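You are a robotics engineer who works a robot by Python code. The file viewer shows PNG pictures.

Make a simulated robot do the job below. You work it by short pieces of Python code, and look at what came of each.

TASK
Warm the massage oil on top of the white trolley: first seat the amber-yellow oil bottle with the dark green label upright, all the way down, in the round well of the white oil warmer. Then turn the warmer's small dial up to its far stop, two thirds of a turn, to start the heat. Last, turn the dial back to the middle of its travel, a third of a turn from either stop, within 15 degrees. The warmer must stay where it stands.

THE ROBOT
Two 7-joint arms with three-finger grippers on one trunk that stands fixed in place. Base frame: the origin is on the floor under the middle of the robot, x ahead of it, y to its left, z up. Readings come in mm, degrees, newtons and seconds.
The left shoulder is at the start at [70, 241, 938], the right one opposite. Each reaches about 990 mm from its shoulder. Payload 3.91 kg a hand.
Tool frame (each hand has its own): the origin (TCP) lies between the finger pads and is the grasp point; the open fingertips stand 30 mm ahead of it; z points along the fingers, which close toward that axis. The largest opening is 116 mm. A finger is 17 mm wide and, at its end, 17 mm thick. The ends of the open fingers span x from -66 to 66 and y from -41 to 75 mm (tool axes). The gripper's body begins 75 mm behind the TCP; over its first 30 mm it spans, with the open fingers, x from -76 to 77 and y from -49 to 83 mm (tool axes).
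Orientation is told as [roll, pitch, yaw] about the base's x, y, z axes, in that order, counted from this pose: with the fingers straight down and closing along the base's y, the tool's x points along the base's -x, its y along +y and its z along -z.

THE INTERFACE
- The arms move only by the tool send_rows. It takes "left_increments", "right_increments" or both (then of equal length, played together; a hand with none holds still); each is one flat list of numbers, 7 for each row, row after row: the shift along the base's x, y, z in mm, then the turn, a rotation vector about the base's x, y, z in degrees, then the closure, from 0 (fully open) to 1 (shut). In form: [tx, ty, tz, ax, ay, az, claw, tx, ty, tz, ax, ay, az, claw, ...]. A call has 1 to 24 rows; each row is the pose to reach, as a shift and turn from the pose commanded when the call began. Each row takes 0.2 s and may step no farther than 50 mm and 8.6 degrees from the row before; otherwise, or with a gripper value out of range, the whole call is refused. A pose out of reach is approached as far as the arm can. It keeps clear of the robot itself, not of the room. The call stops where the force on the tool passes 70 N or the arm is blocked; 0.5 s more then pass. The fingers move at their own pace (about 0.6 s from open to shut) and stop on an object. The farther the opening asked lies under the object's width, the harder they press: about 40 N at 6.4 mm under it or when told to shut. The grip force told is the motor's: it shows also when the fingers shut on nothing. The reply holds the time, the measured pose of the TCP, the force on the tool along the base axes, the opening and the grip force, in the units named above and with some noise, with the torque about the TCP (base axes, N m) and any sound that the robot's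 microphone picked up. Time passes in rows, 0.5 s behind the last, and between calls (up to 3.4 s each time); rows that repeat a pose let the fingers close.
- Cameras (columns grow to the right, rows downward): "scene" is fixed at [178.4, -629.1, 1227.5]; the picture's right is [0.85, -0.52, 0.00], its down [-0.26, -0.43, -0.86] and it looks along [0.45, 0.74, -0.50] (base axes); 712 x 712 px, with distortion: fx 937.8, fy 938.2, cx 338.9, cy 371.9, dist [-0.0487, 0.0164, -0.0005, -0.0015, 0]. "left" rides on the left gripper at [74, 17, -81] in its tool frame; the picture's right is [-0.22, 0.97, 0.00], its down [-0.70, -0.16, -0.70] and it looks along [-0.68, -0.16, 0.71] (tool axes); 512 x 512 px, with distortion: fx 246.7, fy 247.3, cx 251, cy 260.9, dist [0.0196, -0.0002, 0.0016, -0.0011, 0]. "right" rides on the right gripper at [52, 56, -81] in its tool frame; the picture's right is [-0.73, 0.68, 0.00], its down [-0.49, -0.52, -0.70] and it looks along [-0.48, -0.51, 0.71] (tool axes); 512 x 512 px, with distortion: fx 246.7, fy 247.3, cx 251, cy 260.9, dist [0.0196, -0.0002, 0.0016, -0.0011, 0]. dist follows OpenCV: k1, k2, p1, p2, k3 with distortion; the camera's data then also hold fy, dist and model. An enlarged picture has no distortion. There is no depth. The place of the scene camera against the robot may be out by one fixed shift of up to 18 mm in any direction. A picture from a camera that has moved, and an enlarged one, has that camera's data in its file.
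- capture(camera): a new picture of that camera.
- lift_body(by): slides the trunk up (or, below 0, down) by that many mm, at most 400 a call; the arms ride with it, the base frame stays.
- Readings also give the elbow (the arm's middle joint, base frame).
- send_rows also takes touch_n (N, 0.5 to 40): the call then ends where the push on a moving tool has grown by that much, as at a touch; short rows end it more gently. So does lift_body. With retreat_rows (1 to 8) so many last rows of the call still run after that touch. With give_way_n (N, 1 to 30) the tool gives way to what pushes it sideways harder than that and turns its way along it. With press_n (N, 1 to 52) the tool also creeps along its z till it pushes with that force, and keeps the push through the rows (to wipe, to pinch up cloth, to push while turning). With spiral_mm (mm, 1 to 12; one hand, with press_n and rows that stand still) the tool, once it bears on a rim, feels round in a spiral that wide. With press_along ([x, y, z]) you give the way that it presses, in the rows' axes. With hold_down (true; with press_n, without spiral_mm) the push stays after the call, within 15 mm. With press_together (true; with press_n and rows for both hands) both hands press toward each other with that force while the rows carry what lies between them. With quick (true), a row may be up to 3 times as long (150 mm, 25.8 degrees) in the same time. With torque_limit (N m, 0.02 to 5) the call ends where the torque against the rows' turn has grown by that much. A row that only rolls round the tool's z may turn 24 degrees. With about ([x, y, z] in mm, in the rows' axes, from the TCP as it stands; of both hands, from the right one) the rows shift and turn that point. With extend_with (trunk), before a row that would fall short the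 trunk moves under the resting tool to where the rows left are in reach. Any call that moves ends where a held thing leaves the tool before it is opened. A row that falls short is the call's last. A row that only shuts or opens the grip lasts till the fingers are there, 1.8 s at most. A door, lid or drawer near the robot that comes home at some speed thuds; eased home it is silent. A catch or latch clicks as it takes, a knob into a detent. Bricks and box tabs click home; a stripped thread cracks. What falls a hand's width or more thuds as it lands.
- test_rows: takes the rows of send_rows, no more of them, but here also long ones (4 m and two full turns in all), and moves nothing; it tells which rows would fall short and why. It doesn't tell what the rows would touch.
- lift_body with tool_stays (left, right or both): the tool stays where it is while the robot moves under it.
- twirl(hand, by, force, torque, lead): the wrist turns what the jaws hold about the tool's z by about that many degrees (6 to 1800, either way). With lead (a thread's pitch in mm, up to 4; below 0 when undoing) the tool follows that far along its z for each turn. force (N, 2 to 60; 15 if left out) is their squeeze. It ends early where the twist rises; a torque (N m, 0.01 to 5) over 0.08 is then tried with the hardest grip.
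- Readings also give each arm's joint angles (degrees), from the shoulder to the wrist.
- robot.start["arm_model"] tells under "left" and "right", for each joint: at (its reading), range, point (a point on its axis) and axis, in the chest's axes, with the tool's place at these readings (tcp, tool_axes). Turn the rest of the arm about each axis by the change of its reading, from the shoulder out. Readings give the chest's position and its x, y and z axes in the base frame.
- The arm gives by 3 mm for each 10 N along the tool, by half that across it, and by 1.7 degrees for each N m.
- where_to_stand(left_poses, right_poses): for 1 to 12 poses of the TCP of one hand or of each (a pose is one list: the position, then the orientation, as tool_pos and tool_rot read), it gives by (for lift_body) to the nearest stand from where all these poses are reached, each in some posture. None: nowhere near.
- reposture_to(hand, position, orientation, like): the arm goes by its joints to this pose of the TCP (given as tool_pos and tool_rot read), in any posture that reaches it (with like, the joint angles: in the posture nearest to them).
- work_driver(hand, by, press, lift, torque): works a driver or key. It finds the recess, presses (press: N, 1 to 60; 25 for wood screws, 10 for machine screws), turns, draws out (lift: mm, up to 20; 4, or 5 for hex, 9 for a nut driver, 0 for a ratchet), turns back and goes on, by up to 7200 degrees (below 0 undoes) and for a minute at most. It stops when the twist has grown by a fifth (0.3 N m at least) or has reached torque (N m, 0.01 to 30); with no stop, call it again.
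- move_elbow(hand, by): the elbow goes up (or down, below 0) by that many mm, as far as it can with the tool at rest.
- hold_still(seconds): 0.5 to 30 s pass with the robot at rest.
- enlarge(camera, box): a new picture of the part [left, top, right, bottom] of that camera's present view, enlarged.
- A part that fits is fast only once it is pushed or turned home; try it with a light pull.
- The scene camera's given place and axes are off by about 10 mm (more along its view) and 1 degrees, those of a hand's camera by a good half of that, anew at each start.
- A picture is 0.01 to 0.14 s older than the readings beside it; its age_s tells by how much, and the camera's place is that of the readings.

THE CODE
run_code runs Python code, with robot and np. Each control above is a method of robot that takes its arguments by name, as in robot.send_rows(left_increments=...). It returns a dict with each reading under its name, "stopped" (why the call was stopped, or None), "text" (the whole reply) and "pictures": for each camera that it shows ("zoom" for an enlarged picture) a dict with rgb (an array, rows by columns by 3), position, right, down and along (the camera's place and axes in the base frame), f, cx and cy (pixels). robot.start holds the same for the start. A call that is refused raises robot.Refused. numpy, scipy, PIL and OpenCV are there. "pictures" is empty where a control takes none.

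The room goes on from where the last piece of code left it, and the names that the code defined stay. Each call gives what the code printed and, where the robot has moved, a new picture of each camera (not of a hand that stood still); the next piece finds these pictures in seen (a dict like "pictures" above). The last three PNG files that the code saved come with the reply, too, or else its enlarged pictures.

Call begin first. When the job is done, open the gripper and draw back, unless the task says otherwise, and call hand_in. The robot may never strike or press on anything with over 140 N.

Request:
begin()

```text
The code runs in /workdir/runs/start0.
time_s: 0.0
left_tool_pos: [676.5, 219.2, 944.3]
left_tool_rot: [0.0, 0.1, -0.1]
left_ft_force: [0.4, -0.7, 0.8]
left_moment: [0.02, -0.01, 0.04]
left_opening: 116.1
left_grasp_force: 0.0
left_joint angles: [148.8, 3.4, 7.5, 73.7, 19.5, -89.9, 33.0]
left_elbow: [291.2, 260.0, 1238.9]
right_tool_pos: [602.1, -374.5, 856.7]
right_tool_rot: [0.1, 0.1, 0.1]
right_ft_force: [-0.2, 0.5, 0.7]
right_moment: [-0.05, 0.05, 0.03]
right_opening: 116.1
right_grasp_force: 0.0
right_joint angles: [155.6, 11.5, -8.1, 94.6, 11.1, -69.8, 11.1]
right_elbow: [248.5, -319.2, 1254.0]
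trunk travel left (down, up): [-475.0, 365.0]
chest position: [4.2, -1.3, 938.0]
chest axes: [[1.0, 0.0, -0.0042], [0.0, 1.0, 0.0005], [0.0042, -0.0005, 1.0]]
at 0 s; pictures: scene, right, left
```

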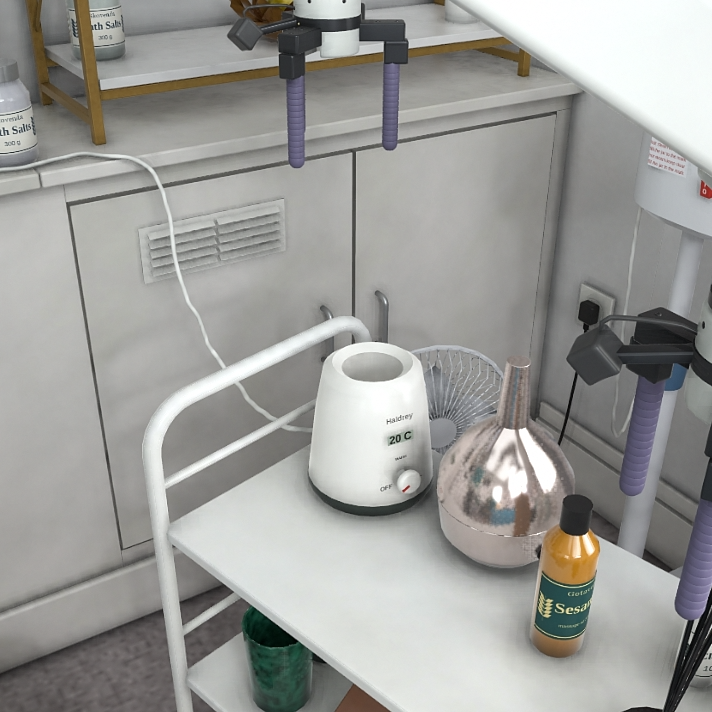

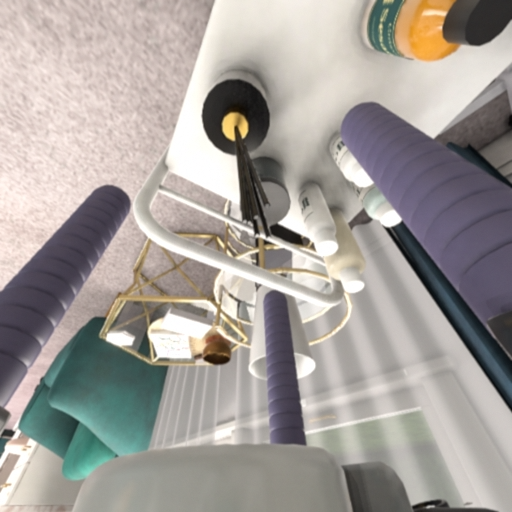

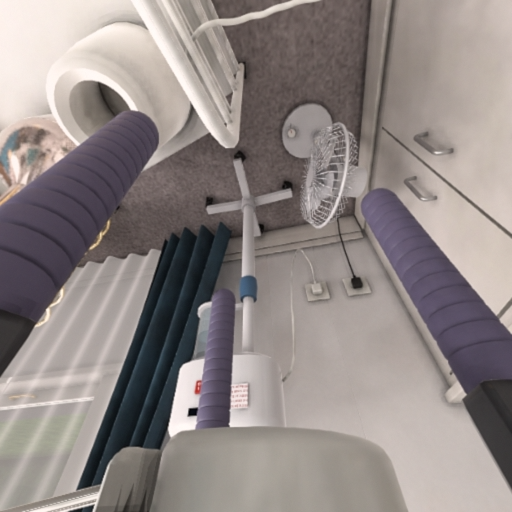

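```python
import json
print(robot.start.keys())
for k,v in robot.start['pictures'].items():
    print(k,{a:(b if a!='rgb' else b.shape) for a,b in v.items()})
print(robot.start['arm_model'])
r=robot.enlarge(camera='scene',box=[290,320,470,530])
z1=r['pictures']['zoom']; print({a:(b if a!='rgb' else b.shape) for a,b in z1.items()})
r=robot.enlarge(camera='scene',box=[480,470,700,690])
z2=r['pictures']['zoom']
r=robot.enlarge(camera='scene',box=[360,430,450,520])
z3=r['pictures']['zoom']
```

```text
dict_keys(['stopped', 'text', 'time_s', 'left_tool_pos', 'left_tool_rot', 'left_ft_force', 'left_moment', 'left_opening', 'left_grasp_force', 'left_joint angles', 'left_elbow', 'right_tool_pos', 'right_tool_rot', 'right_ft_force', 'right_moment', 'right_opening', 'right_grasp_force', 'right_joint angles', 'right_elbow', 'trunk travel left (down, up)', 'chest position', 'chest axes', 'pictures', 'arm_model'])
scene {'position': array([ 178.4, -629.1, 1227.5]), 'right': array([ 0.852 , -0.5235,  0.    ]), 'down': array([-0.2627, -0.4275, -0.865 ]), 'along': array([ 0.4529,  0.737 , -0.5018]), 'f': 937.8, 'cx': 338.9, 'cy': 371.9, 'fy': 938.2, 'dist': array([-0.0487,  0.0164, -0.0005, -0.0015,  0.    ]), 'model': 'radial', 'age_s': 0.114, 'rgb': (712, 712, 3)}
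right {'position': array([ 549.3, -319.2,  937.4]), 'right': array([7.317e-01, 6.817e-01, 2.000e-04]), 'down': array([ 0.4874, -0.5233,  0.699 ]), 'along': array([ 0.4766, -0.5114, -0.7151]), 'f': 246.7, 'cx': 251.0, 'cy': 260.9, 'fy': 247.3, 'dist': array([ 0.0196, -0.0002,  0.0016, -0.0011,  0.    ]), 'model': 'radial', 'age_s': 0.023, 'rgb': (512, 512, 3)}
left {'position': array([ 604.2,  235.8, 1024.2]), 'right': array([2.246e-01, 9.744e-01, 8.000e-04]), 'down': array([ 0.6973, -0.1613,  0.6984]), 'along': array([ 0.6807, -0.1563, -0.7157]), 'f': 246.7, 'cx': 251.0, 'cy': 260.9, 'fy': 247.3, 'dist': array([ 0.0196, -0.0002,  0.0016, -0.0011,  0.    ]), 'model': 'radial', 'age_s': 0.045, 'rgb': (512, 512, 3)}
{'left': {'at': [148.78, 3.41, 7.46, 73.73, 19.55, -89.94, 32.95], 'range': [[-66.0, 170.0], [-23.0, 147.0], [-147.0, 147.0], [2.0, 144.0], [-164.0, 164.0], [-164.0, 164.0], [-172.0, 172.0]], 'point': [[66.1, 165.5, 0.6], [66.1, 241.5, 0.5], [123.1, 248.1, 95.6], [284.0, 259.4, 300.9], [412.5, 249.0, 301.8], [668.0, 220.3, 237.2], [668.5, 220.3, 182.2]], 'axis': [[0.0, -1.0, 0.0005], [-0.8574, 0.0003, 0.5147], [-0.5138, -0.0599, -0.8558], [0.081, 0.9897, -0.1179], [-0.9638, 0.108, 0.2438], [-0.4746, -0.7264, 0.4971], [-0.0073, 0.0005, 1.0]], 'slides': [False, False, False, False, False, False, False], 'tcp': [669.7, 220.2, 12.2], 'tool_axes': [[-1.0, -0.0001, -0.0073], [-0.0001, 1.0, -0.0005], [0.0073, -0.0005, -1.0]]}, 'right': {'at': [155.55, 11.51, -8.15, 94.64, 11.12, -69.79, 11.08], 'range': [[-66.0, 170.0], [-23.0, 147.0], [-147.0, 147.0], [2.0, 144.0], [-164.0, 164.0], [-164.0, 164.0], [-172.0, 172.0]], 'point': [[66.1, -164.6, 0.7], [66.1, -240.5, 0.8], [110.7, -262.6, 100.0], [243.8, -318.8, 317.6], [365.9, -340.9, 282.7], [592.8, -373.4, 149.5], [593.3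, -373.4, 94.5]], 'axis': [[0.0, -1.0, 0.0005], [0.9121, -0.0002, -0.41], [0.4018, -0.1992, 0.8938], [0.2103, 0.97, 0.1216], [0.8559, -0.1225, -0.5024], [0.1705, -0.8505, -0.4977], [0.0078, -0.0014, -1.0]], 'slides': [False, False, False, False, False, False, False], 'tcp': [594.6, -373.7, -75.5], 'tool_axes': [[-1.0, -0.0002, -0.0078], [-0.0002, 1.0, -0.0014], [0.0078, -0.0014, -1.0]]}}
{'position': array([ 178.4, -629.1, 1227.5]), 'right': array([ 0.852 , -0.5235,  0.    ]), 'down': array([-0.2627, -0.4275, -0.865 ]), 'along': array([ 0.4529,  0.737 , -0.5018]), 'f': 3173.1, 'cx': 216.1, 'cy': 175.6, 'age_s': 0.114, 'rgb': (712, 712, 3)}
at 0 s; pictures: 002_zoom.png, 003_zoom.png, 004_zoom.png
```

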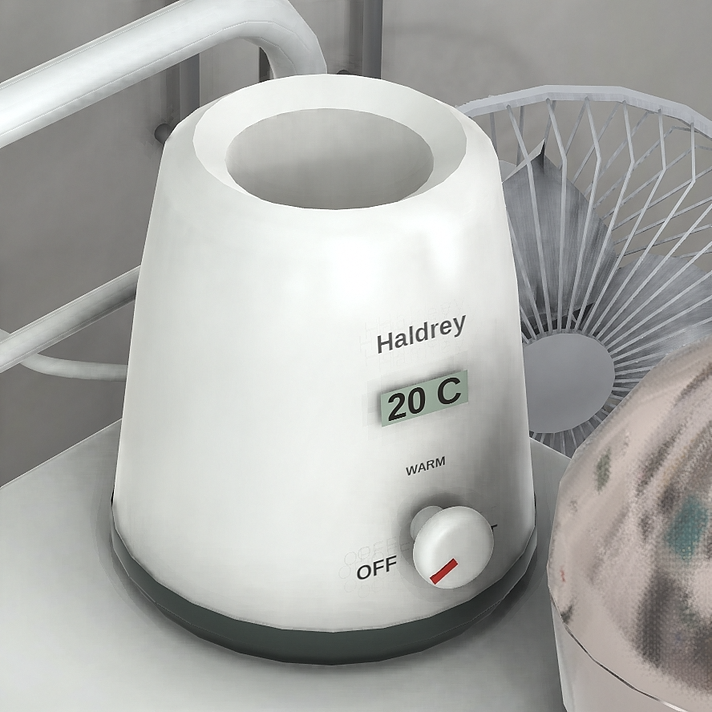

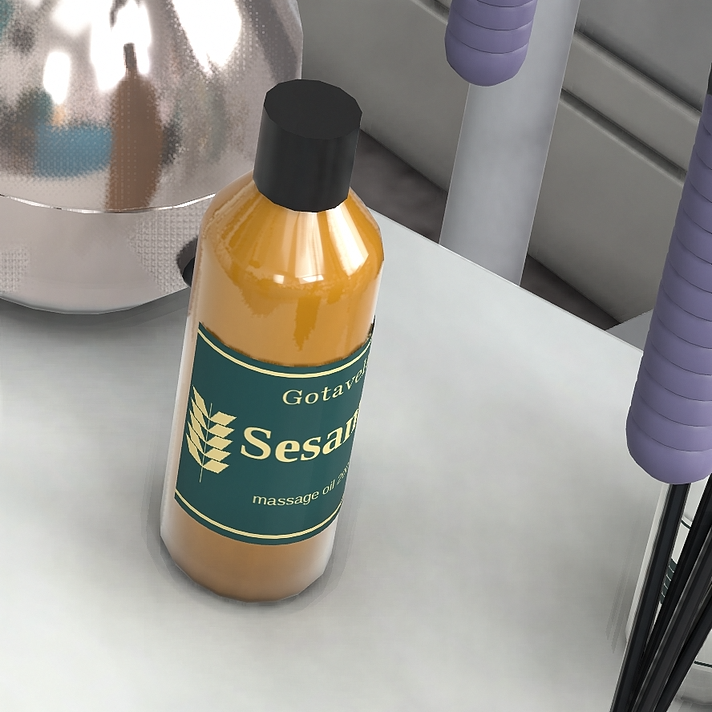

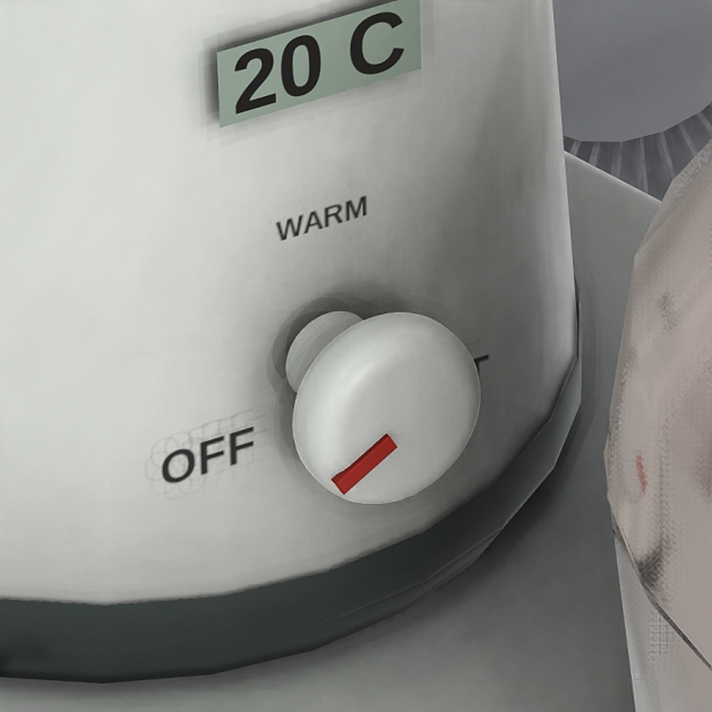

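```python
import cv2
from PIL import Image, ImageDraw
from scipy.spatial.transform import Rotation as Rot
from scipy.optimize import least_squares
np.set_printoptions(precision=2,suppress=True,linewidth=150)
def Kof(p): return np.array([[p['f'],0,p['cx']],[0,p.get('fy',p['f']),p['cy']],[0,0,1.]])
def Dof(p): return np.array(p.get('dist',np.zeros(5)),float)
def Rof(p): return np.array([p['right'],p['down'],p['along']],float)
def ray(p,u,v):
    n=cv2.undistortPoints(np.array([[[u,v]]],float),Kof(p),Dof(p))[0,0]
    d=Rof(p).T@np.array([n[0],n[1],1]); return np.array(p['position'],float),d/np.linalg.norm(d)
def proj(p,X):
    X=np.atleast_2d(np.array(X,float)); c=(X-p['position'])@Rof(p).T
    uv,_=cv2.projectPoints(c,np.zeros(3),np.zeros(3),Kof(p),Dof(p)); return uv[:,0]
def tri(*obs):
    A=np.zeros((3,3));b=np.zeros(3);rs=[]
    for p,u,v in obs:
        o,d=ray(p,u,v);M=np.eye(3)-np.outer(d,d);A+=M;b+=M@o;rs.append((o,M))
    X=np.linalg.solve(A,b); return X,np.array([np.linalg.norm(M@(X-o)) for o,M in rs])
def onz(p,u,v,z):
    o,d=ray(p,u,v); return o+d*(z-o[2])/d[2]
R0=np.diag([-1.,1,-1])
def rpy2R(r): return Rot.from_euler('xyz',r,degrees=True).as_matrix()@R0
def R2rpy(R): return Rot.from_matrix(R@R0.T).as_euler('xyz',degrees=True)
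S=robot.start['pictures']
print('well',tri((S['scene'],372,362),(S['left'],98,108)))
print('cap',tri((S['scene'],577,502),(S['right'],495,12)))
for z in (600,620,640,660):
    print(z,'bottle base',onz(S['scene'],556,640,z),'warmer base',onz(S['scene'],370,485,z),'corner',onz(S['scene'],169,530,z),'diff',onz(S['scene'],502,535,z))
Image.fromarray(S['right']['rgb']).resize((1024,1024),Image.LANCZOS).save('r.png')
Image.fromarray(S['left']['rgb']).resize((1024,1024),Image.LANCZOS).save('l.png')
```

```text
well (array([640.47,  73.38, 748.41]), array([8.76, 8.76]))
cap (array([ 620.93, -250.83,  793.52]), array([1.08, 1.08]))
600 bottle base [ 659.87 -218.19  600.  ] warmer base [643.71  62.41 600.  ] corner [424.22 106.7  600.  ] diff [712.75 -80.21 600.  ]
620 bottle base [ 644.52 -231.29  620.  ] warmer base [628.88  40.37 620.  ] corner [416.38  83.25 620.  ] diff [695.72 -97.7  620.  ]
640 bottle base [ 629.18 -244.38  640.  ] warmer base [614.05  18.33 640.  ] corner [408.55  59.8  640.  ] diff [ 678.69 -115.2   640.  ]
660 bottle base [ 613.83 -257.48  660.  ] warmer base [599.22  -3.71 660.  ] corner [400.72  36.35 660.  ] diff [ 661.66 -132.69  660.  ]
at 0 s; pictures: r.png, l.png
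```

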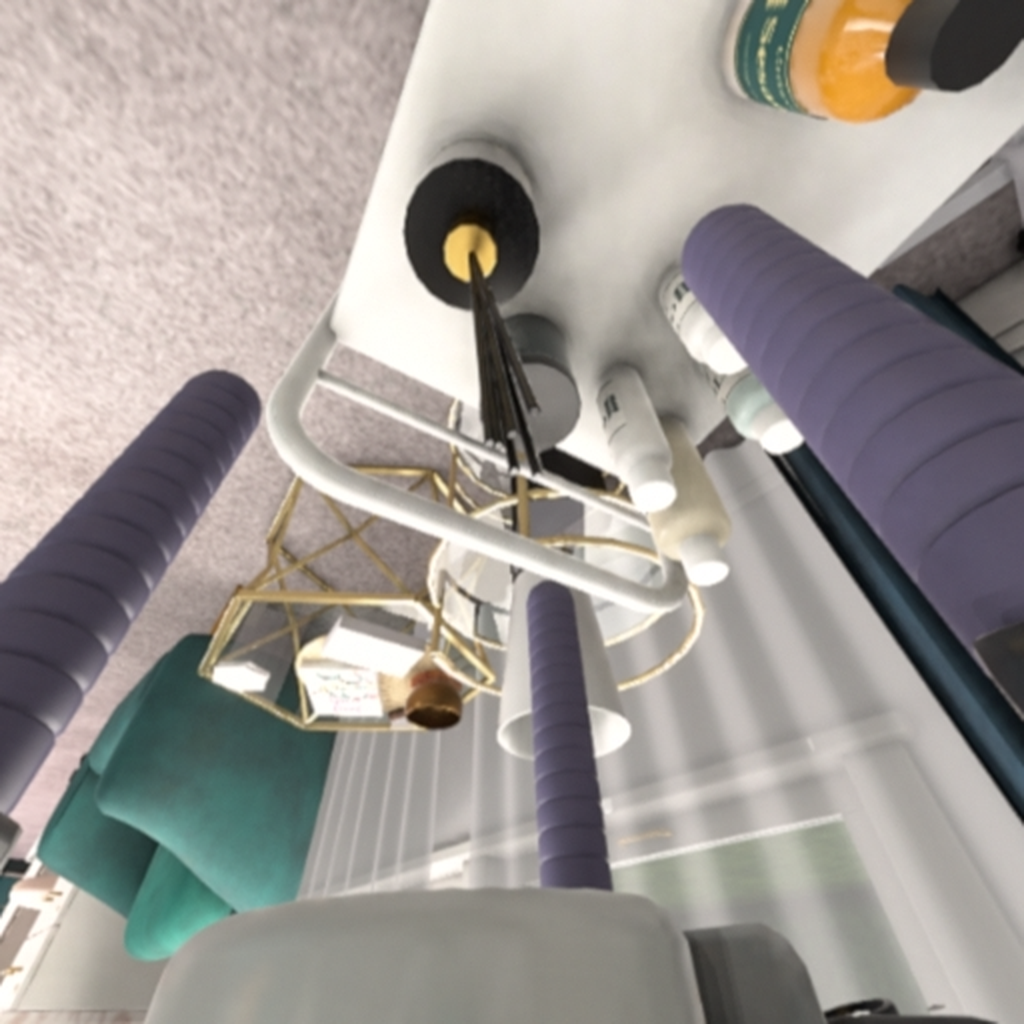

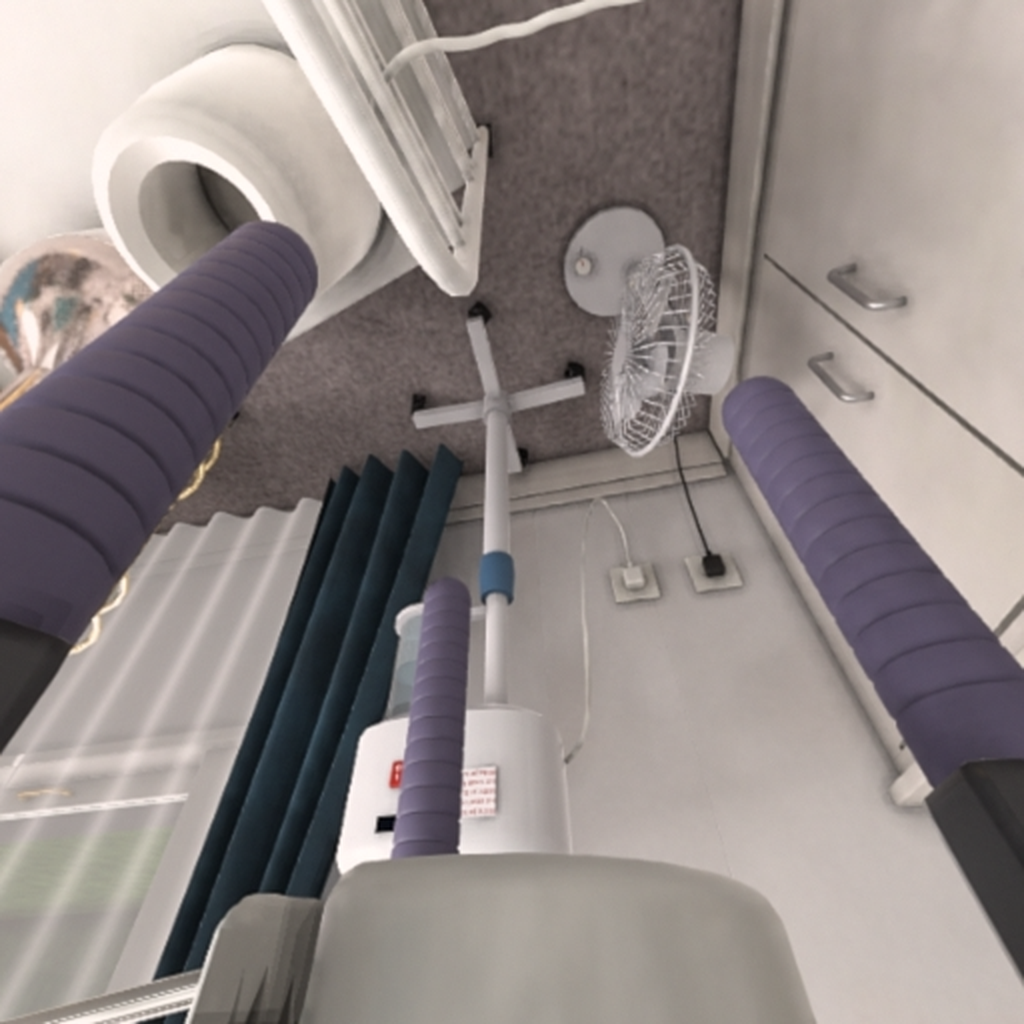

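```python
last=robot.start
cmd={h:[np.array(last[h+'_tool_pos'],float),rpy2R(last[h+'_tool_rot'])] for h in ('left','right')}
grip={'left':0.,'right':0.}
def meas(h,r=None):
    r=r or last
    return np.array(r[h+'_tool_pos'],float),rpy2R(r[h+'_tool_rot'])
def show(r,h):
    print('stop:',r['stopped'],'| pos',r[h+'_tool_pos'],'rot',r[h+'_tool_rot'],'F',r[h+'_ft_force'],'M',r[h+'_moment'],'open',r[h+'_opening'],'gf',r[h+'_grasp_force'])
    print('   joints',r[h+'_joint angles'],'elbow',r[h+'_elbow'],'chest',r.get('chest position'))
    for l in r['text'].split('\n'):
        if not any(l.startswith(k) for k in ('left_','right_','time_s','trunk travel','chest ')): print('   >',l)
def sync(h): cmd[h]=list(meas(h))
def mkrows(h,P=None,R=None,g=None,step=35,astep=7,n=None):
    p0,Rc=cmd[h]
    P=p0 if P is None else np.array(P,float); R=Rc if R is None else R
    g=grip[h] if g is None else g
    d=P-p0; rv=Rot.from_matrix(R@Rc.T).as_rotvec(degrees=True)
    n=n or int(max(1,np.ceil(np.linalg.norm(d)/step),np.ceil(np.linalg.norm(rv)/astep)))
    return [list(d*(i+1)/n)+list(rv*(i+1)/n)+[g] for i in range(n)],P,R,g
def move(h,P=None,R=None,g=None,step=35,astep=7,hold=0,quiet=False,**kw):
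    global last
    rows,P,R,g=mkrows(h,P,R,g,step,astep)
    if len(rows)+hold>24:
        p0,Rc=cmd[h]; k=20/len(rows)
        rv=Rot.from_matrix(R@Rc.T).as_rotvec()
        if k>=1: k=.5
        r=move(h,p0+(P-p0)*k,Rot.from_rotvec(rv*k).as_matrix()@Rc,g,step,astep,0,True,**kw)
        if r['stopped']: show(r,h); return r
        return move(h,P,R,g,step,astep,hold,quiet,**kw)
    rows+= [rows[-1]]*hold
    r=robot.send_rows(**{h+'_increments':[float(x) for row in rows for x in row]},**kw)
    last=r; grip[h]=g
    pm,Rm=meas(h)
    if r['stopped'] or np.linalg.norm(pm-P)>8 or 'press_n' in kw or 'give_way_n' in kw: sync(h)
    else: cmd[h]=[P,R]
    if not quiet: show(r,h)
    return r
def cap(c): 
    r=robot.capture(camera=c); return r['pictures'][c]
def save(p,name,s=2):
    im=Image.fromarray(p['rgb']); im.resize((im.width*s,im.height*s),Image.LANCZOS).save(name)
move('right',cmd['right'][0]+[0,0,130])
move('right',[520,-330,990])
move('left',[520,60,960])
V={}
V['L1']=cap('left');V['R1']=cap('right')
save(V['L1'],'l.png');save(V['R1'],'r.png')
```

```text
stop: None | pos [600.9, -374.7, 986.1] rot [0.1, 0.2, 0.1] F [0.4, -0.6, -0.7] M [-0.01, 0.02, -0.01] open 116.1 gf 0.1
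   joints [161.7, 10.1, -7.7, 83.7, 19.8, -91.3, 18.2] elbow [213.6, -309.4, 1271.7] chest [4.1, -1.2, 938.0]
   > right joints allow a turn about the tool's z of: [170.0, -270.0]
stop: None | pos [519.9, -328.3, 989.0] rot [0.1, 0.2, 0.1] F [0.6, 0.8, -0.1] M [0.0, 0.01, 0.01] open 116.1 gf 0.1
   joints [170.0, -12.5, -22.5, 101.4, 41.9, -88.5, 0.8] elbow [162.7, -174.3, 1291.9] chest [4.0, -0.9, 938.2]
   > right joints allow a turn about the tool's z of: [30.0, -170.0]
stop: None | pos [521.3, 61.1, 962.1] rot [0.1, 0.1, -0.1] F [-0.5, -0.3, -0.1] M [0.01, -0.03, 0.0] open 116.1 gf 0.1
   joints [170.0, -6.2, 19.8, 98.9, 26.1, -82.5, 43.5] elbow [164.8, 188.5, 1293.4] chest [3.7, -0.9, 936.4]
   > left joints allow a turn about the tool's z of: [320.0, -120.0]
at 6 s; pictures: scene, right, left, l.png, r.png
```

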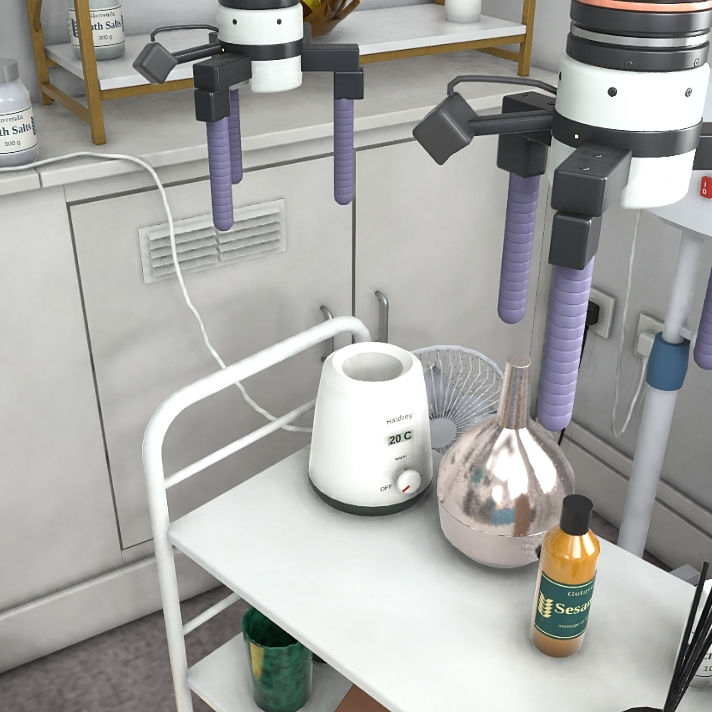

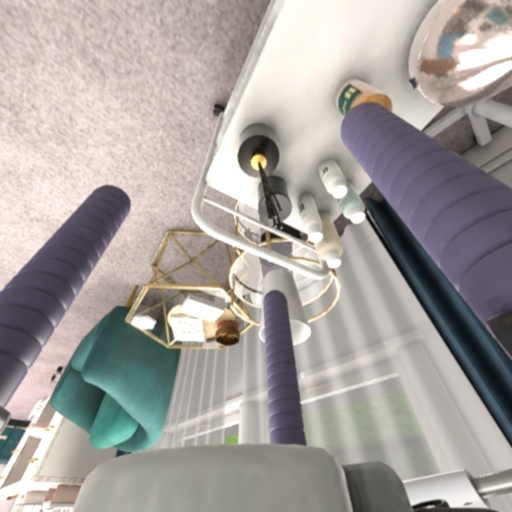

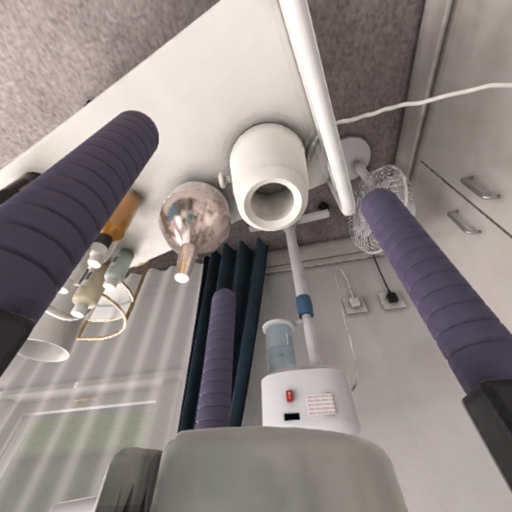

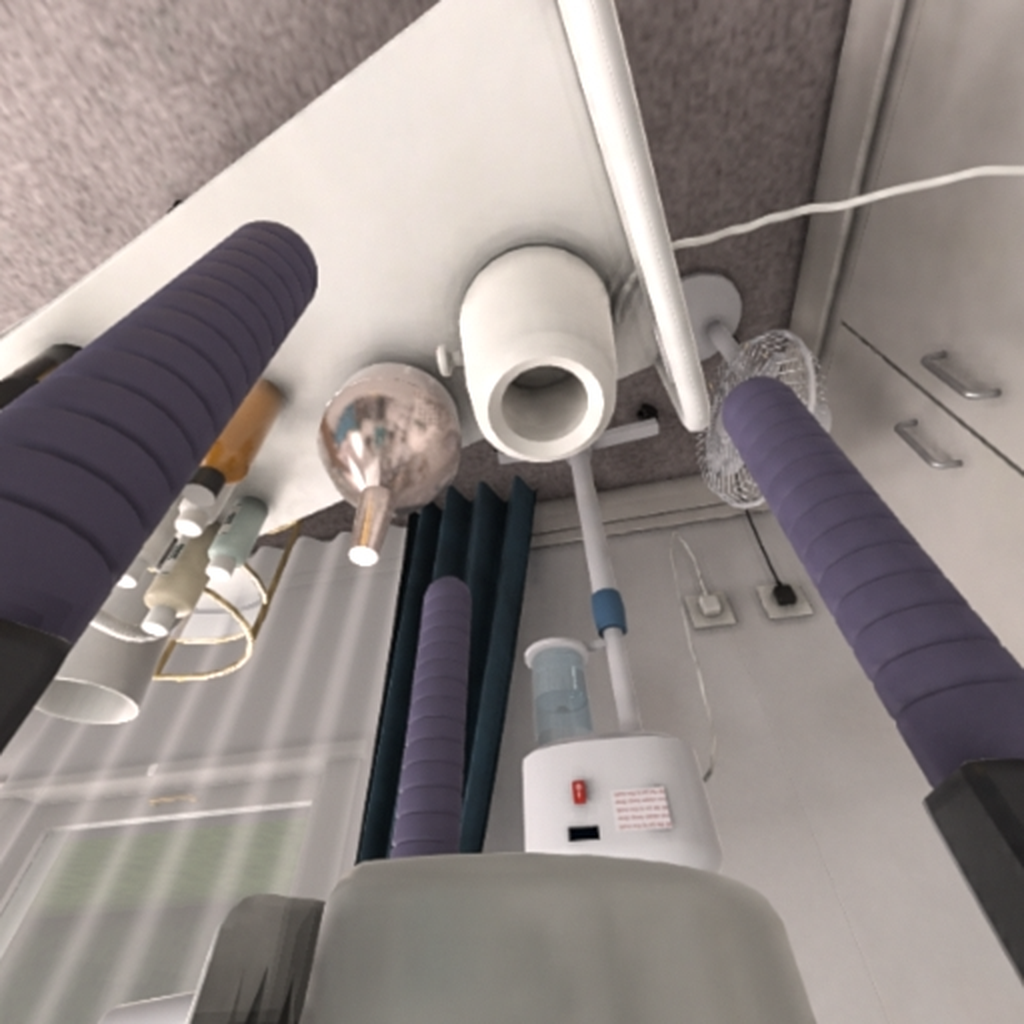

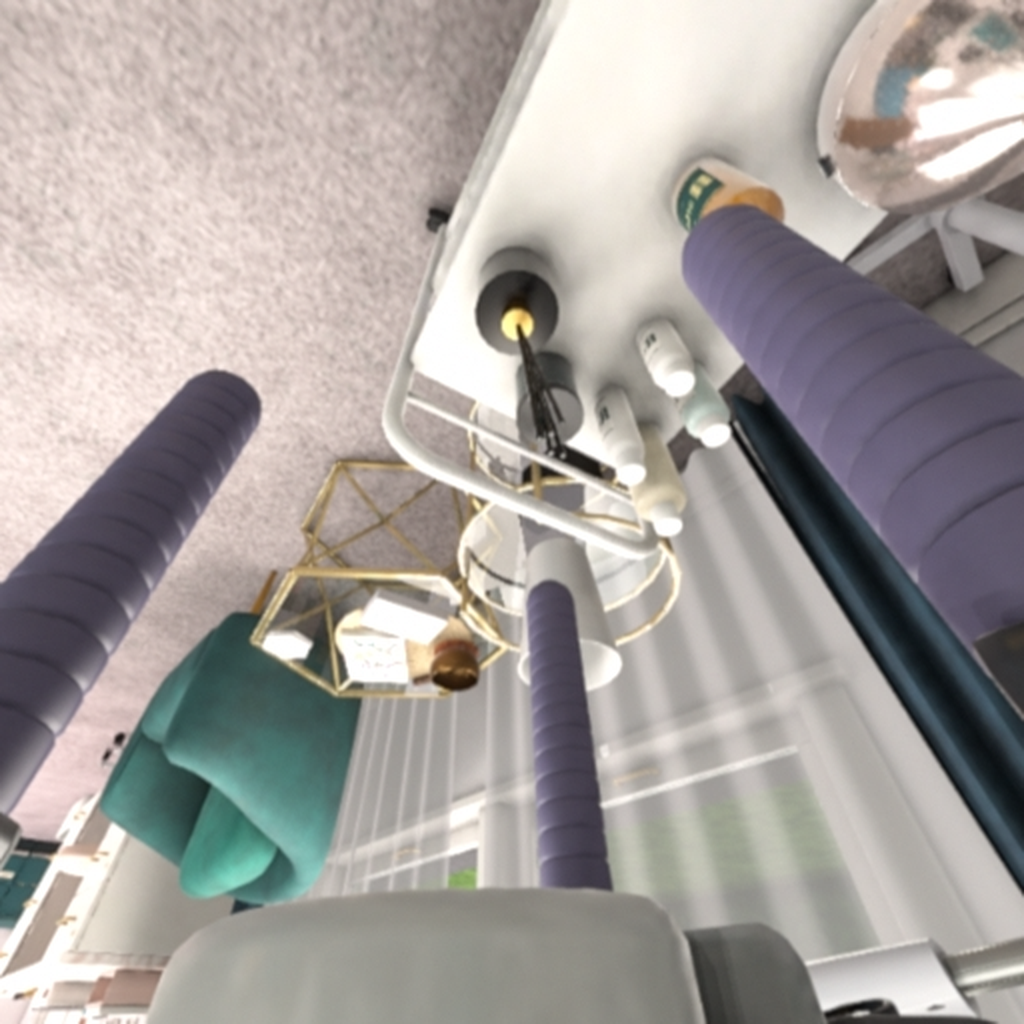

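```python
def zoom(c,box):
    r=robot.enlarge(camera=c,box=[int(b) for b in box]); return r['pictures']['zoom']
def zat(c,p,X,half):
    u,v=proj(p,X)[0]; W=p['rgb'].shape[0]
    u=np.clip(u,half,W-half);v=np.clip(v,half,W-half)
    return zoom(c,[u-half,v-half,u+half,v+half])
V['L1z']=zoom('left',[200,115,325,240])
move('left',[500,-40,900])
V['L2']=cap('left')
V['L2z']=zat('left',V['L2'],[620,20,720],85)
move('left',[570,-20,920])
V['L3']=cap('left')
V['L3z']=zat('left',V['L3'],[620,20,720],90)
```

```text
stop: None | pos [500.5, -36.1, 900.2] rot [0.1, 0.1, -0.1] F [-0.9, 0.0, 0.3] M [0.01, 0.0, 0.01] open 116.1 gf 0.1
   joints [161.4, -5.5, 35.3, 99.1, 13.4, -73.9, 59.1] elbow [213.4, 186.1, 1275.1] chest [3.8, -1.1, 936.4]
   > left joints allow a turn about the tool's z of: [330.0, -50.0]
stop: None | pos [570.9, -17.3, 919.8] rot [0.0, 0.2, 0.0] F [0.9, 0.6, 0.3] M [0.02, 0.03, -0.01] open 116.1 gf 0.1
   joints [154.5, -5.5, 31.3, 86.4, 14.3, -81.9, 57.4] elbow [255.5, 188.3, 1257.3] chest [4.2, -1.0, 936.4]
   > left joints allow a turn about the tool's z of: [310.0, -60.0]
at 9 s; pictures: scene, left, 011_zoom.png, 014_zoom.png, 017_zoom.png
```

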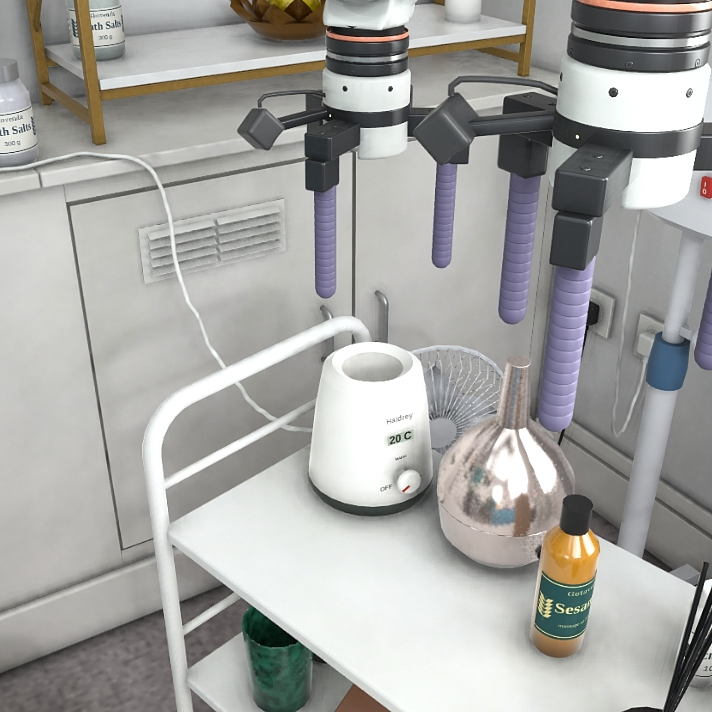

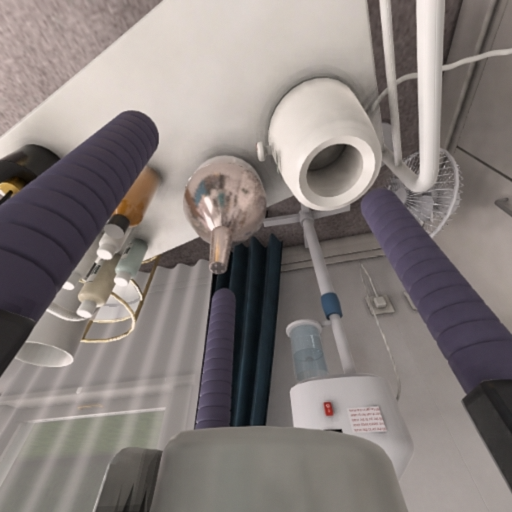

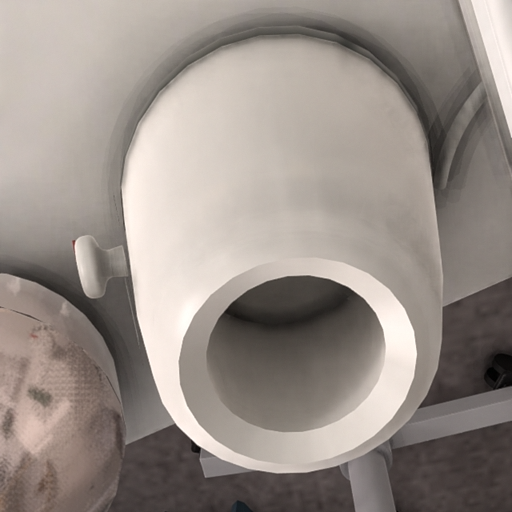

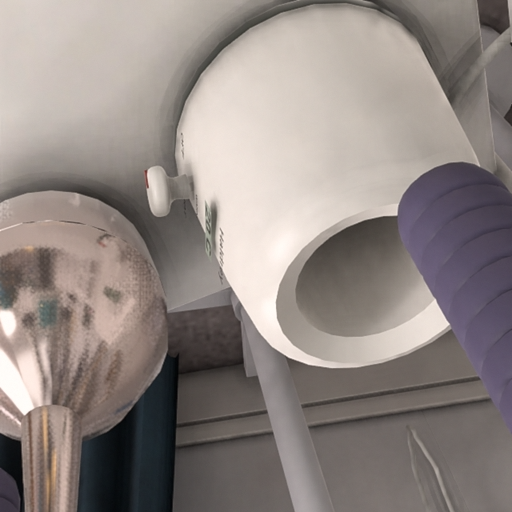

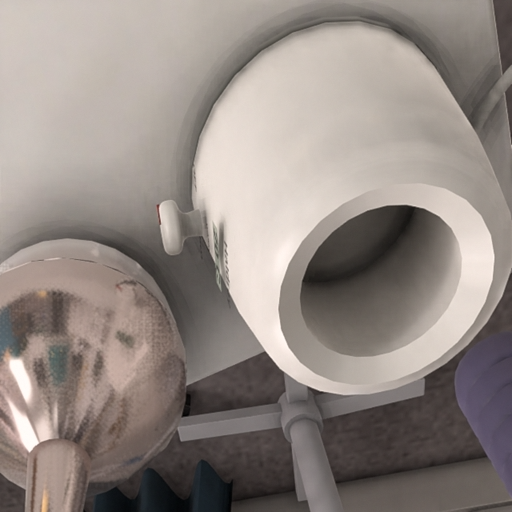

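```python
def circ(c,r,n=(0,0,1),N=720):
    n=np.array(n,float);n/=np.linalg.norm(n)
    a=np.cross(n,[1,0,0] if abs(n[0])<.9 else [0,1,0]);a/=np.linalg.norm(a);b=np.cross(n,a)
    t=np.linspace(0,2*np.pi,N)
    return np.array(c)+r*(np.outer(np.cos(t),a)+np.outer(np.sin(t),b))
def fitcirc(obs,x0):
    def f(x):
        res=[]
        for p,pts in obs:
            for u,v in pts:
                X=onz(p,u,v,x[2]); res.append(np.hypot(*(X[:2]-x[:2]))-x[3])
        return res
    s=least_squares(f,x0); return s.x,np.round(s.fun,1)
inner=[(V['L1z'],[(207,355),(296,275),(385,355),(296,432)]),(V['L3z'],[(300,296),(400,205),(461,262),(358,356)]),(V['L2z'],[(296,290),(350,336),(385,216),(410,321)])]
outer=[(V['L1z'],[(179,365),(298,257),(416,362),(297,472)]),(V['L3z'],[(279,305),(405,183),(492,265),(360,394)]),(V['L2z'],[(276,305),(335,367),(385,204),(430,343)])]
print(fitcirc(inner,[620,40,760,28]));print(fitcirc(outer,[620,40,760,38]))
print(fitcirc(outer+[(z1,[(193,140),(328,74),(466,140),(330,209)])],[620,40,760,38]))
print('red tip',tri((V['L1z'],74,242),(V['L2z'],146,171),(V['L3z'],158,206)))
print('knob c',tri((V['L1z'],91,267),(V['L2z'],158,191),(V['L3z'],171,228)))
print('knob c+scene',tri((V['L1z'],91,267),(V['L2z'],158,191),(V['L3z'],171,228),(z3,387,408)))
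print('diff top',tri((V['L1'],181.7,277.5),(V['L3'],218.5,268),(S['scene'],518,361)))
print('diff top',tri((V['L1'],181.7,277.5),(V['L3'],218.5,268)))
```

```text
(array([643.33,  66.51, 721.18,  31.99]), array([ 0.7, -0.7, -0.5,  1.2, -0.3, -0.2,  0.6,  0.1, -0.2, -1.4,  0.6,  0. ]))
(array([646.03,  66.48, 727.13,  43.14]), array([ 0.2,  0.1, -1.8,  2. , -1.7,  1. , -0.4,  2.1, -1.5, -0.8,  1.8, -0.9]))
(array([629.47,  61.14, 757.5 ,  39.5 ]), array([ -5.6,   3.4,   4.1,  -1.9,  -0.8,  -0.7,  -3.5,   1.3,   3.8,  -8.3,   9.9, -12.8,  -8.7,  11.2,  13.3,  -4.7]))
red tip (array([624.64, -21.02, 624.87]), array([1.03, 1.09, 0.54]))
knob c (array([635.63, -16.54, 628.28]), array([1.03, 1.08, 0.54]))
knob c+scene (array([628.53, -15.15, 651.85]), array([ 3.89,  7.01,  1.21, 10.84]))
diff top (array([695.93, -83.61, 802.25]), array([ 6.14,  5.07, 11.2 ]))
diff top (array([694.73, -84.46, 795.51]), array([0.48, 0.48]))
at 9 s; pictures: none, as the robot has not moved
```

```python
CAL=[]
def rec(h,name=None):
    r=robot.hold_still(seconds=0.5)
    global last; last=r
    p=cap(h); s=cap('scene')
    e=dict(h=h,p=p,s=s,pose=meas(h,r),opening=r[h+'_opening'],name=name)
    CAL.append(e); 
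    if name: V[name]=p
    return e
rec('left','L3')
move('left',[560,40,940],rpy2R([0,0,-50]));rec('left','L4')
move('left',[600,80,950],rpy2R([0,0,-90]));rec('left','L5')
move('left',[520,100,920],rpy2R([0,-20,-40]));rec('left','L6')
move('left',[500,0,900],rpy2R([10,10,25]));rec('left','L7')
im=np.vstack([np.hstack([V['L4']['rgb'],V['L5']['rgb']]),np.hstack([V['L6']['rgb'],V['L7']['rgb']])]);Image.fromarray(im).save('m.png')
```

```text
stop: None | pos [561.4, 40.9, 939.6] rot [0.0, 0.1, -49.9] F [0.7, -0.1, 0.2] M [0.03, 0.04, 0.01] open 116.1 gf 0.0
   joints [152.0, 10.5, 40.5, 92.2, -1.2, -87.1, 17.9] elbow [265.4, 289.2, 1250.6] chest [4.0, -0.7, 936.4]
   > left joints allow a turn about the tool's z of: [260.0, -130.0]
stop: None | pos [600.6, 80.5, 950.0] rot [-0.2, -0.2, -89.6] F [0.7, 0.7, -0.8] M [0.01, -0.02, 0.02] open 116.1 gf 0.2
   joints [142.9, 18.7, 48.7, 85.8, -9.1, -97.6, -15.9] elbow [304.1, 335.8, 1207.9] chest [4.2, -0.5, 936.4]
   > left joints allow a turn about the tool's z of: [220.0, -190.0]
stop: None | pos [518.1, 100.1, 920.8] rot [-0.1, -20.0, -39.7] F [0.5, -0.1, 0.3] M [0.03, 0.01, 0.01] open 116.1 gf 0.1
   joints [163.0, 30.9, 36.7, 118.8, -25.3, -58.5, 25.6] elbow [191.7, 414.9, 1243.2] chest [2.3, 0.2, 936.9]
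   > left joints allow a turn about the tool's z of: [270.0, -160.0]
stop: None | pos [501.2, -0.4, 900.0] rot [10.3, 9.9, 24.8] F [0.1, 1.0, 0.8] M [0.0, -0.01, 0.02] open 116.1 gf 0.1
   joints [155.0, -4.9, 32.6, 92.0, 21.1, -93.4, 87.0] elbow [249.3, 193.7, 1259.4] chest [3.6, -0.5, 936.9]
   > left joints allow a turn about the tool's z of: [350.0, -50.0]
at 21 s; pictures: scene, left, m.png
```

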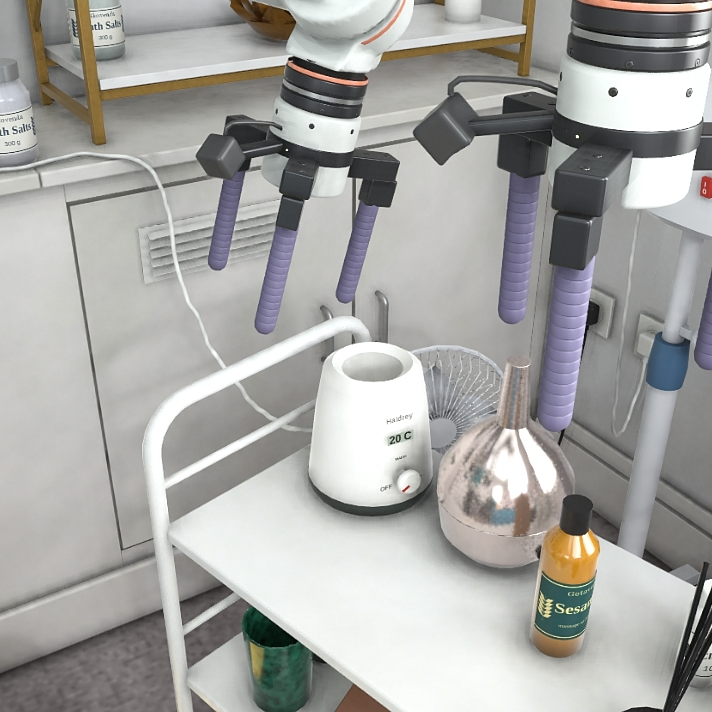

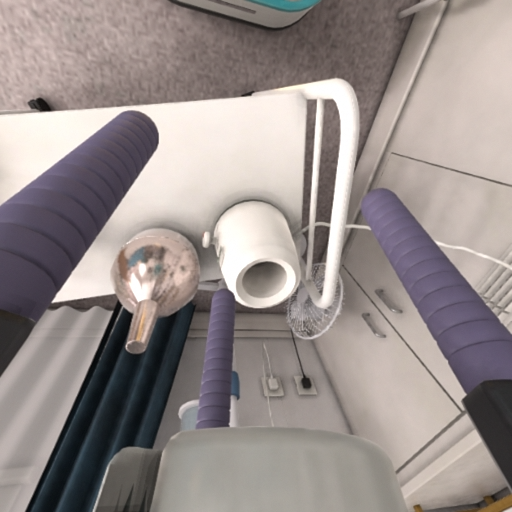

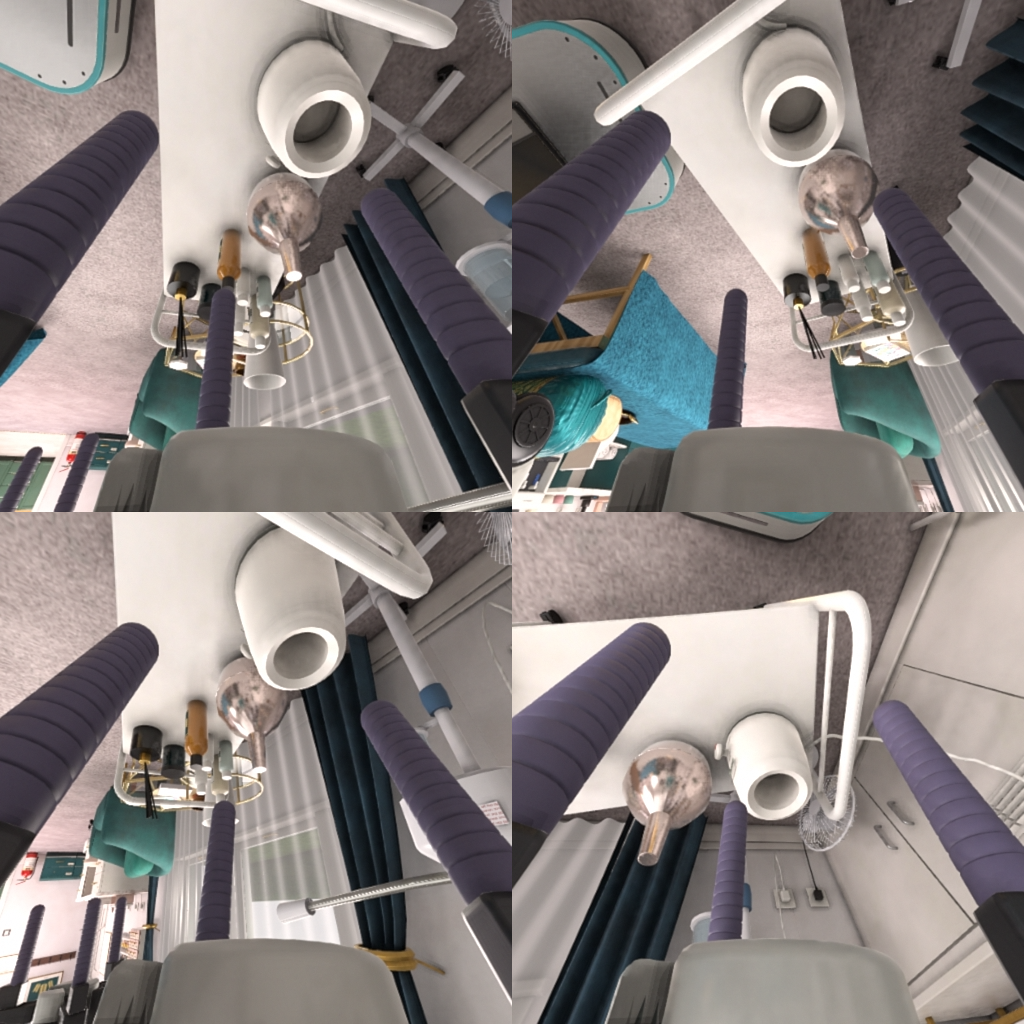

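```python
V['L7z']=zat('left',V['L7'],[635,30,690],70)
move('left',[560,230,980],rpy2R([0,0,-40]));rec('left','L8')
move('right',[560,-230,960],rpy2R([0,0,0]));rec('right','R2')
move('right',[560,-230,950],rpy2R([0,0,50]));rec('right','R3')
move('right',[570,-200,930],rpy2R([0,0,95]));rec('right','R4')
move('right',[600,-290,930],rpy2R([0,0,125]));rec('right','R5')
im=np.vstack([np.hstack([V['R2']['rgb'],V['R3']['rgb']]),np.hstack([V['R4']['rgb'],V['R5']['rgb']])]);Image.fromarray(im).save('m.png')
for e in CAL:
    P,R=e['pose'];p=e['p'];print(e['name'],R.T@(p['position']-P),Rof(p)[2]@R,p['age_s'])
```

```text
stop: None | pos [559.0, 231.3, 979.8] rot [0.1, 0.0, -39.6] F [-0.5, 0.5, -0.7] M [-0.03, 0.01, 0.0] open 116.1 gf 0.1
   joints [156.7, 34.0, 36.9, 96.5, -9.2, -101.7, 26.0] elbow [221.4, 433.2, 1221.1] chest [4.1, -0.0, 937.0]
   > left joints allow a turn about the tool's z of: [260.0, -200.0]
stop: None | pos [557.7, -230.6, 960.3] rot [0.0, 0.2, 0.1] F [0.0, 0.5, 0.1] M [0.0, -0.01, 0.01] open 116.1 gf 0.2
   joints [167.3, -12.1, -8.6, 98.7, 38.6, -83.9, 13.4] elbow [183.7, -167.9, 1285.4] chest [4.4, 0.3, 936.6]
   > right joints allow a turn about the tool's z of: [30.0, -300.0]
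stop: None | pos [557.5, -230.7, 950.2] rot [-0.1, 0.0, 50.0] F [-0.3, 0.1, 0.5] M [0.01, -0.02, 0.04] open 116.1 gf 0.0
   joints [167.8, -0.5, 1.2, 99.7, 22.9, -80.2, -25.9] elbow [179.2, -236.6, 1293.1] chest [4.3, 0.2, 936.6]
   > right joints allow a turn about the tool's z of: [70.0, -250.0]
stop: None | pos [568.6, -200.6, 930.6] rot [0.1, -0.2, 95.1] F [-0.8, -0.3, 0.0] M [0.0, 0.0, 0.02] open 116.1 gf 0.0
   joints [163.8, 8.5, 12.3, 99.2, 10.2, -78.9, -58.2] elbow [201.3, -289.4, 1282.2] chest [4.5, 0.1, 936.9]
   > right joints allow a turn about the tool's z of: [110.0, -210.0]
stop: None | pos [598.5, -290.9, 931.6] rot [-0.1, -0.1, 124.7] F [0.5, 0.8, 0.0] M [-0.03, 0.05, 0.0] open 116.1 gf 0.1
   joints [159.2, 22.0, 13.6, 93.0, -1.6, -85.2, -85.6] elbow [223.4, -372.4, 1251.9] chest [4.4, -0.5, 936.9]
   > right joints allow a turn about the tool's z of: [180.0, -160.0]
L3 [ 74.07  16.67 -81.07] [-0.68 -0.16  0.72] 0.039
L4 [ 74.69  17.3  -81.1 ] [-0.68 -0.15  0.71] 0.044
L5 [ 73.3   17.53 -80.72] [-0.68 -0.16  0.71] 0.049
L6 [ 73.41  17.15 -81.1 ] [-0.68 -0.16  0.71] 0.038
L7 [ 72.92  17.46 -79.74] [-0.68 -0.16  0.71] 0.038
L8 [ 72.16  17.4  -80.77] [-0.68 -0.16  0.71] 0.021
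R2 [ 50.99  55.59 -80.92] [-0.48 -0.51  0.71] 0.022
R3 [ 49.61  55.21 -81.49] [-0.48 -0.51  0.71] 0.043
R4 [ 52.35  56.41 -81.88] [-0.48 -0.51  0.71] 0.05
R5 [ 52.17  55.29 -81.28] [-0.48 -0.51  0.71] 0.041
at 34 s; pictures: scene, right, left, m.png
```

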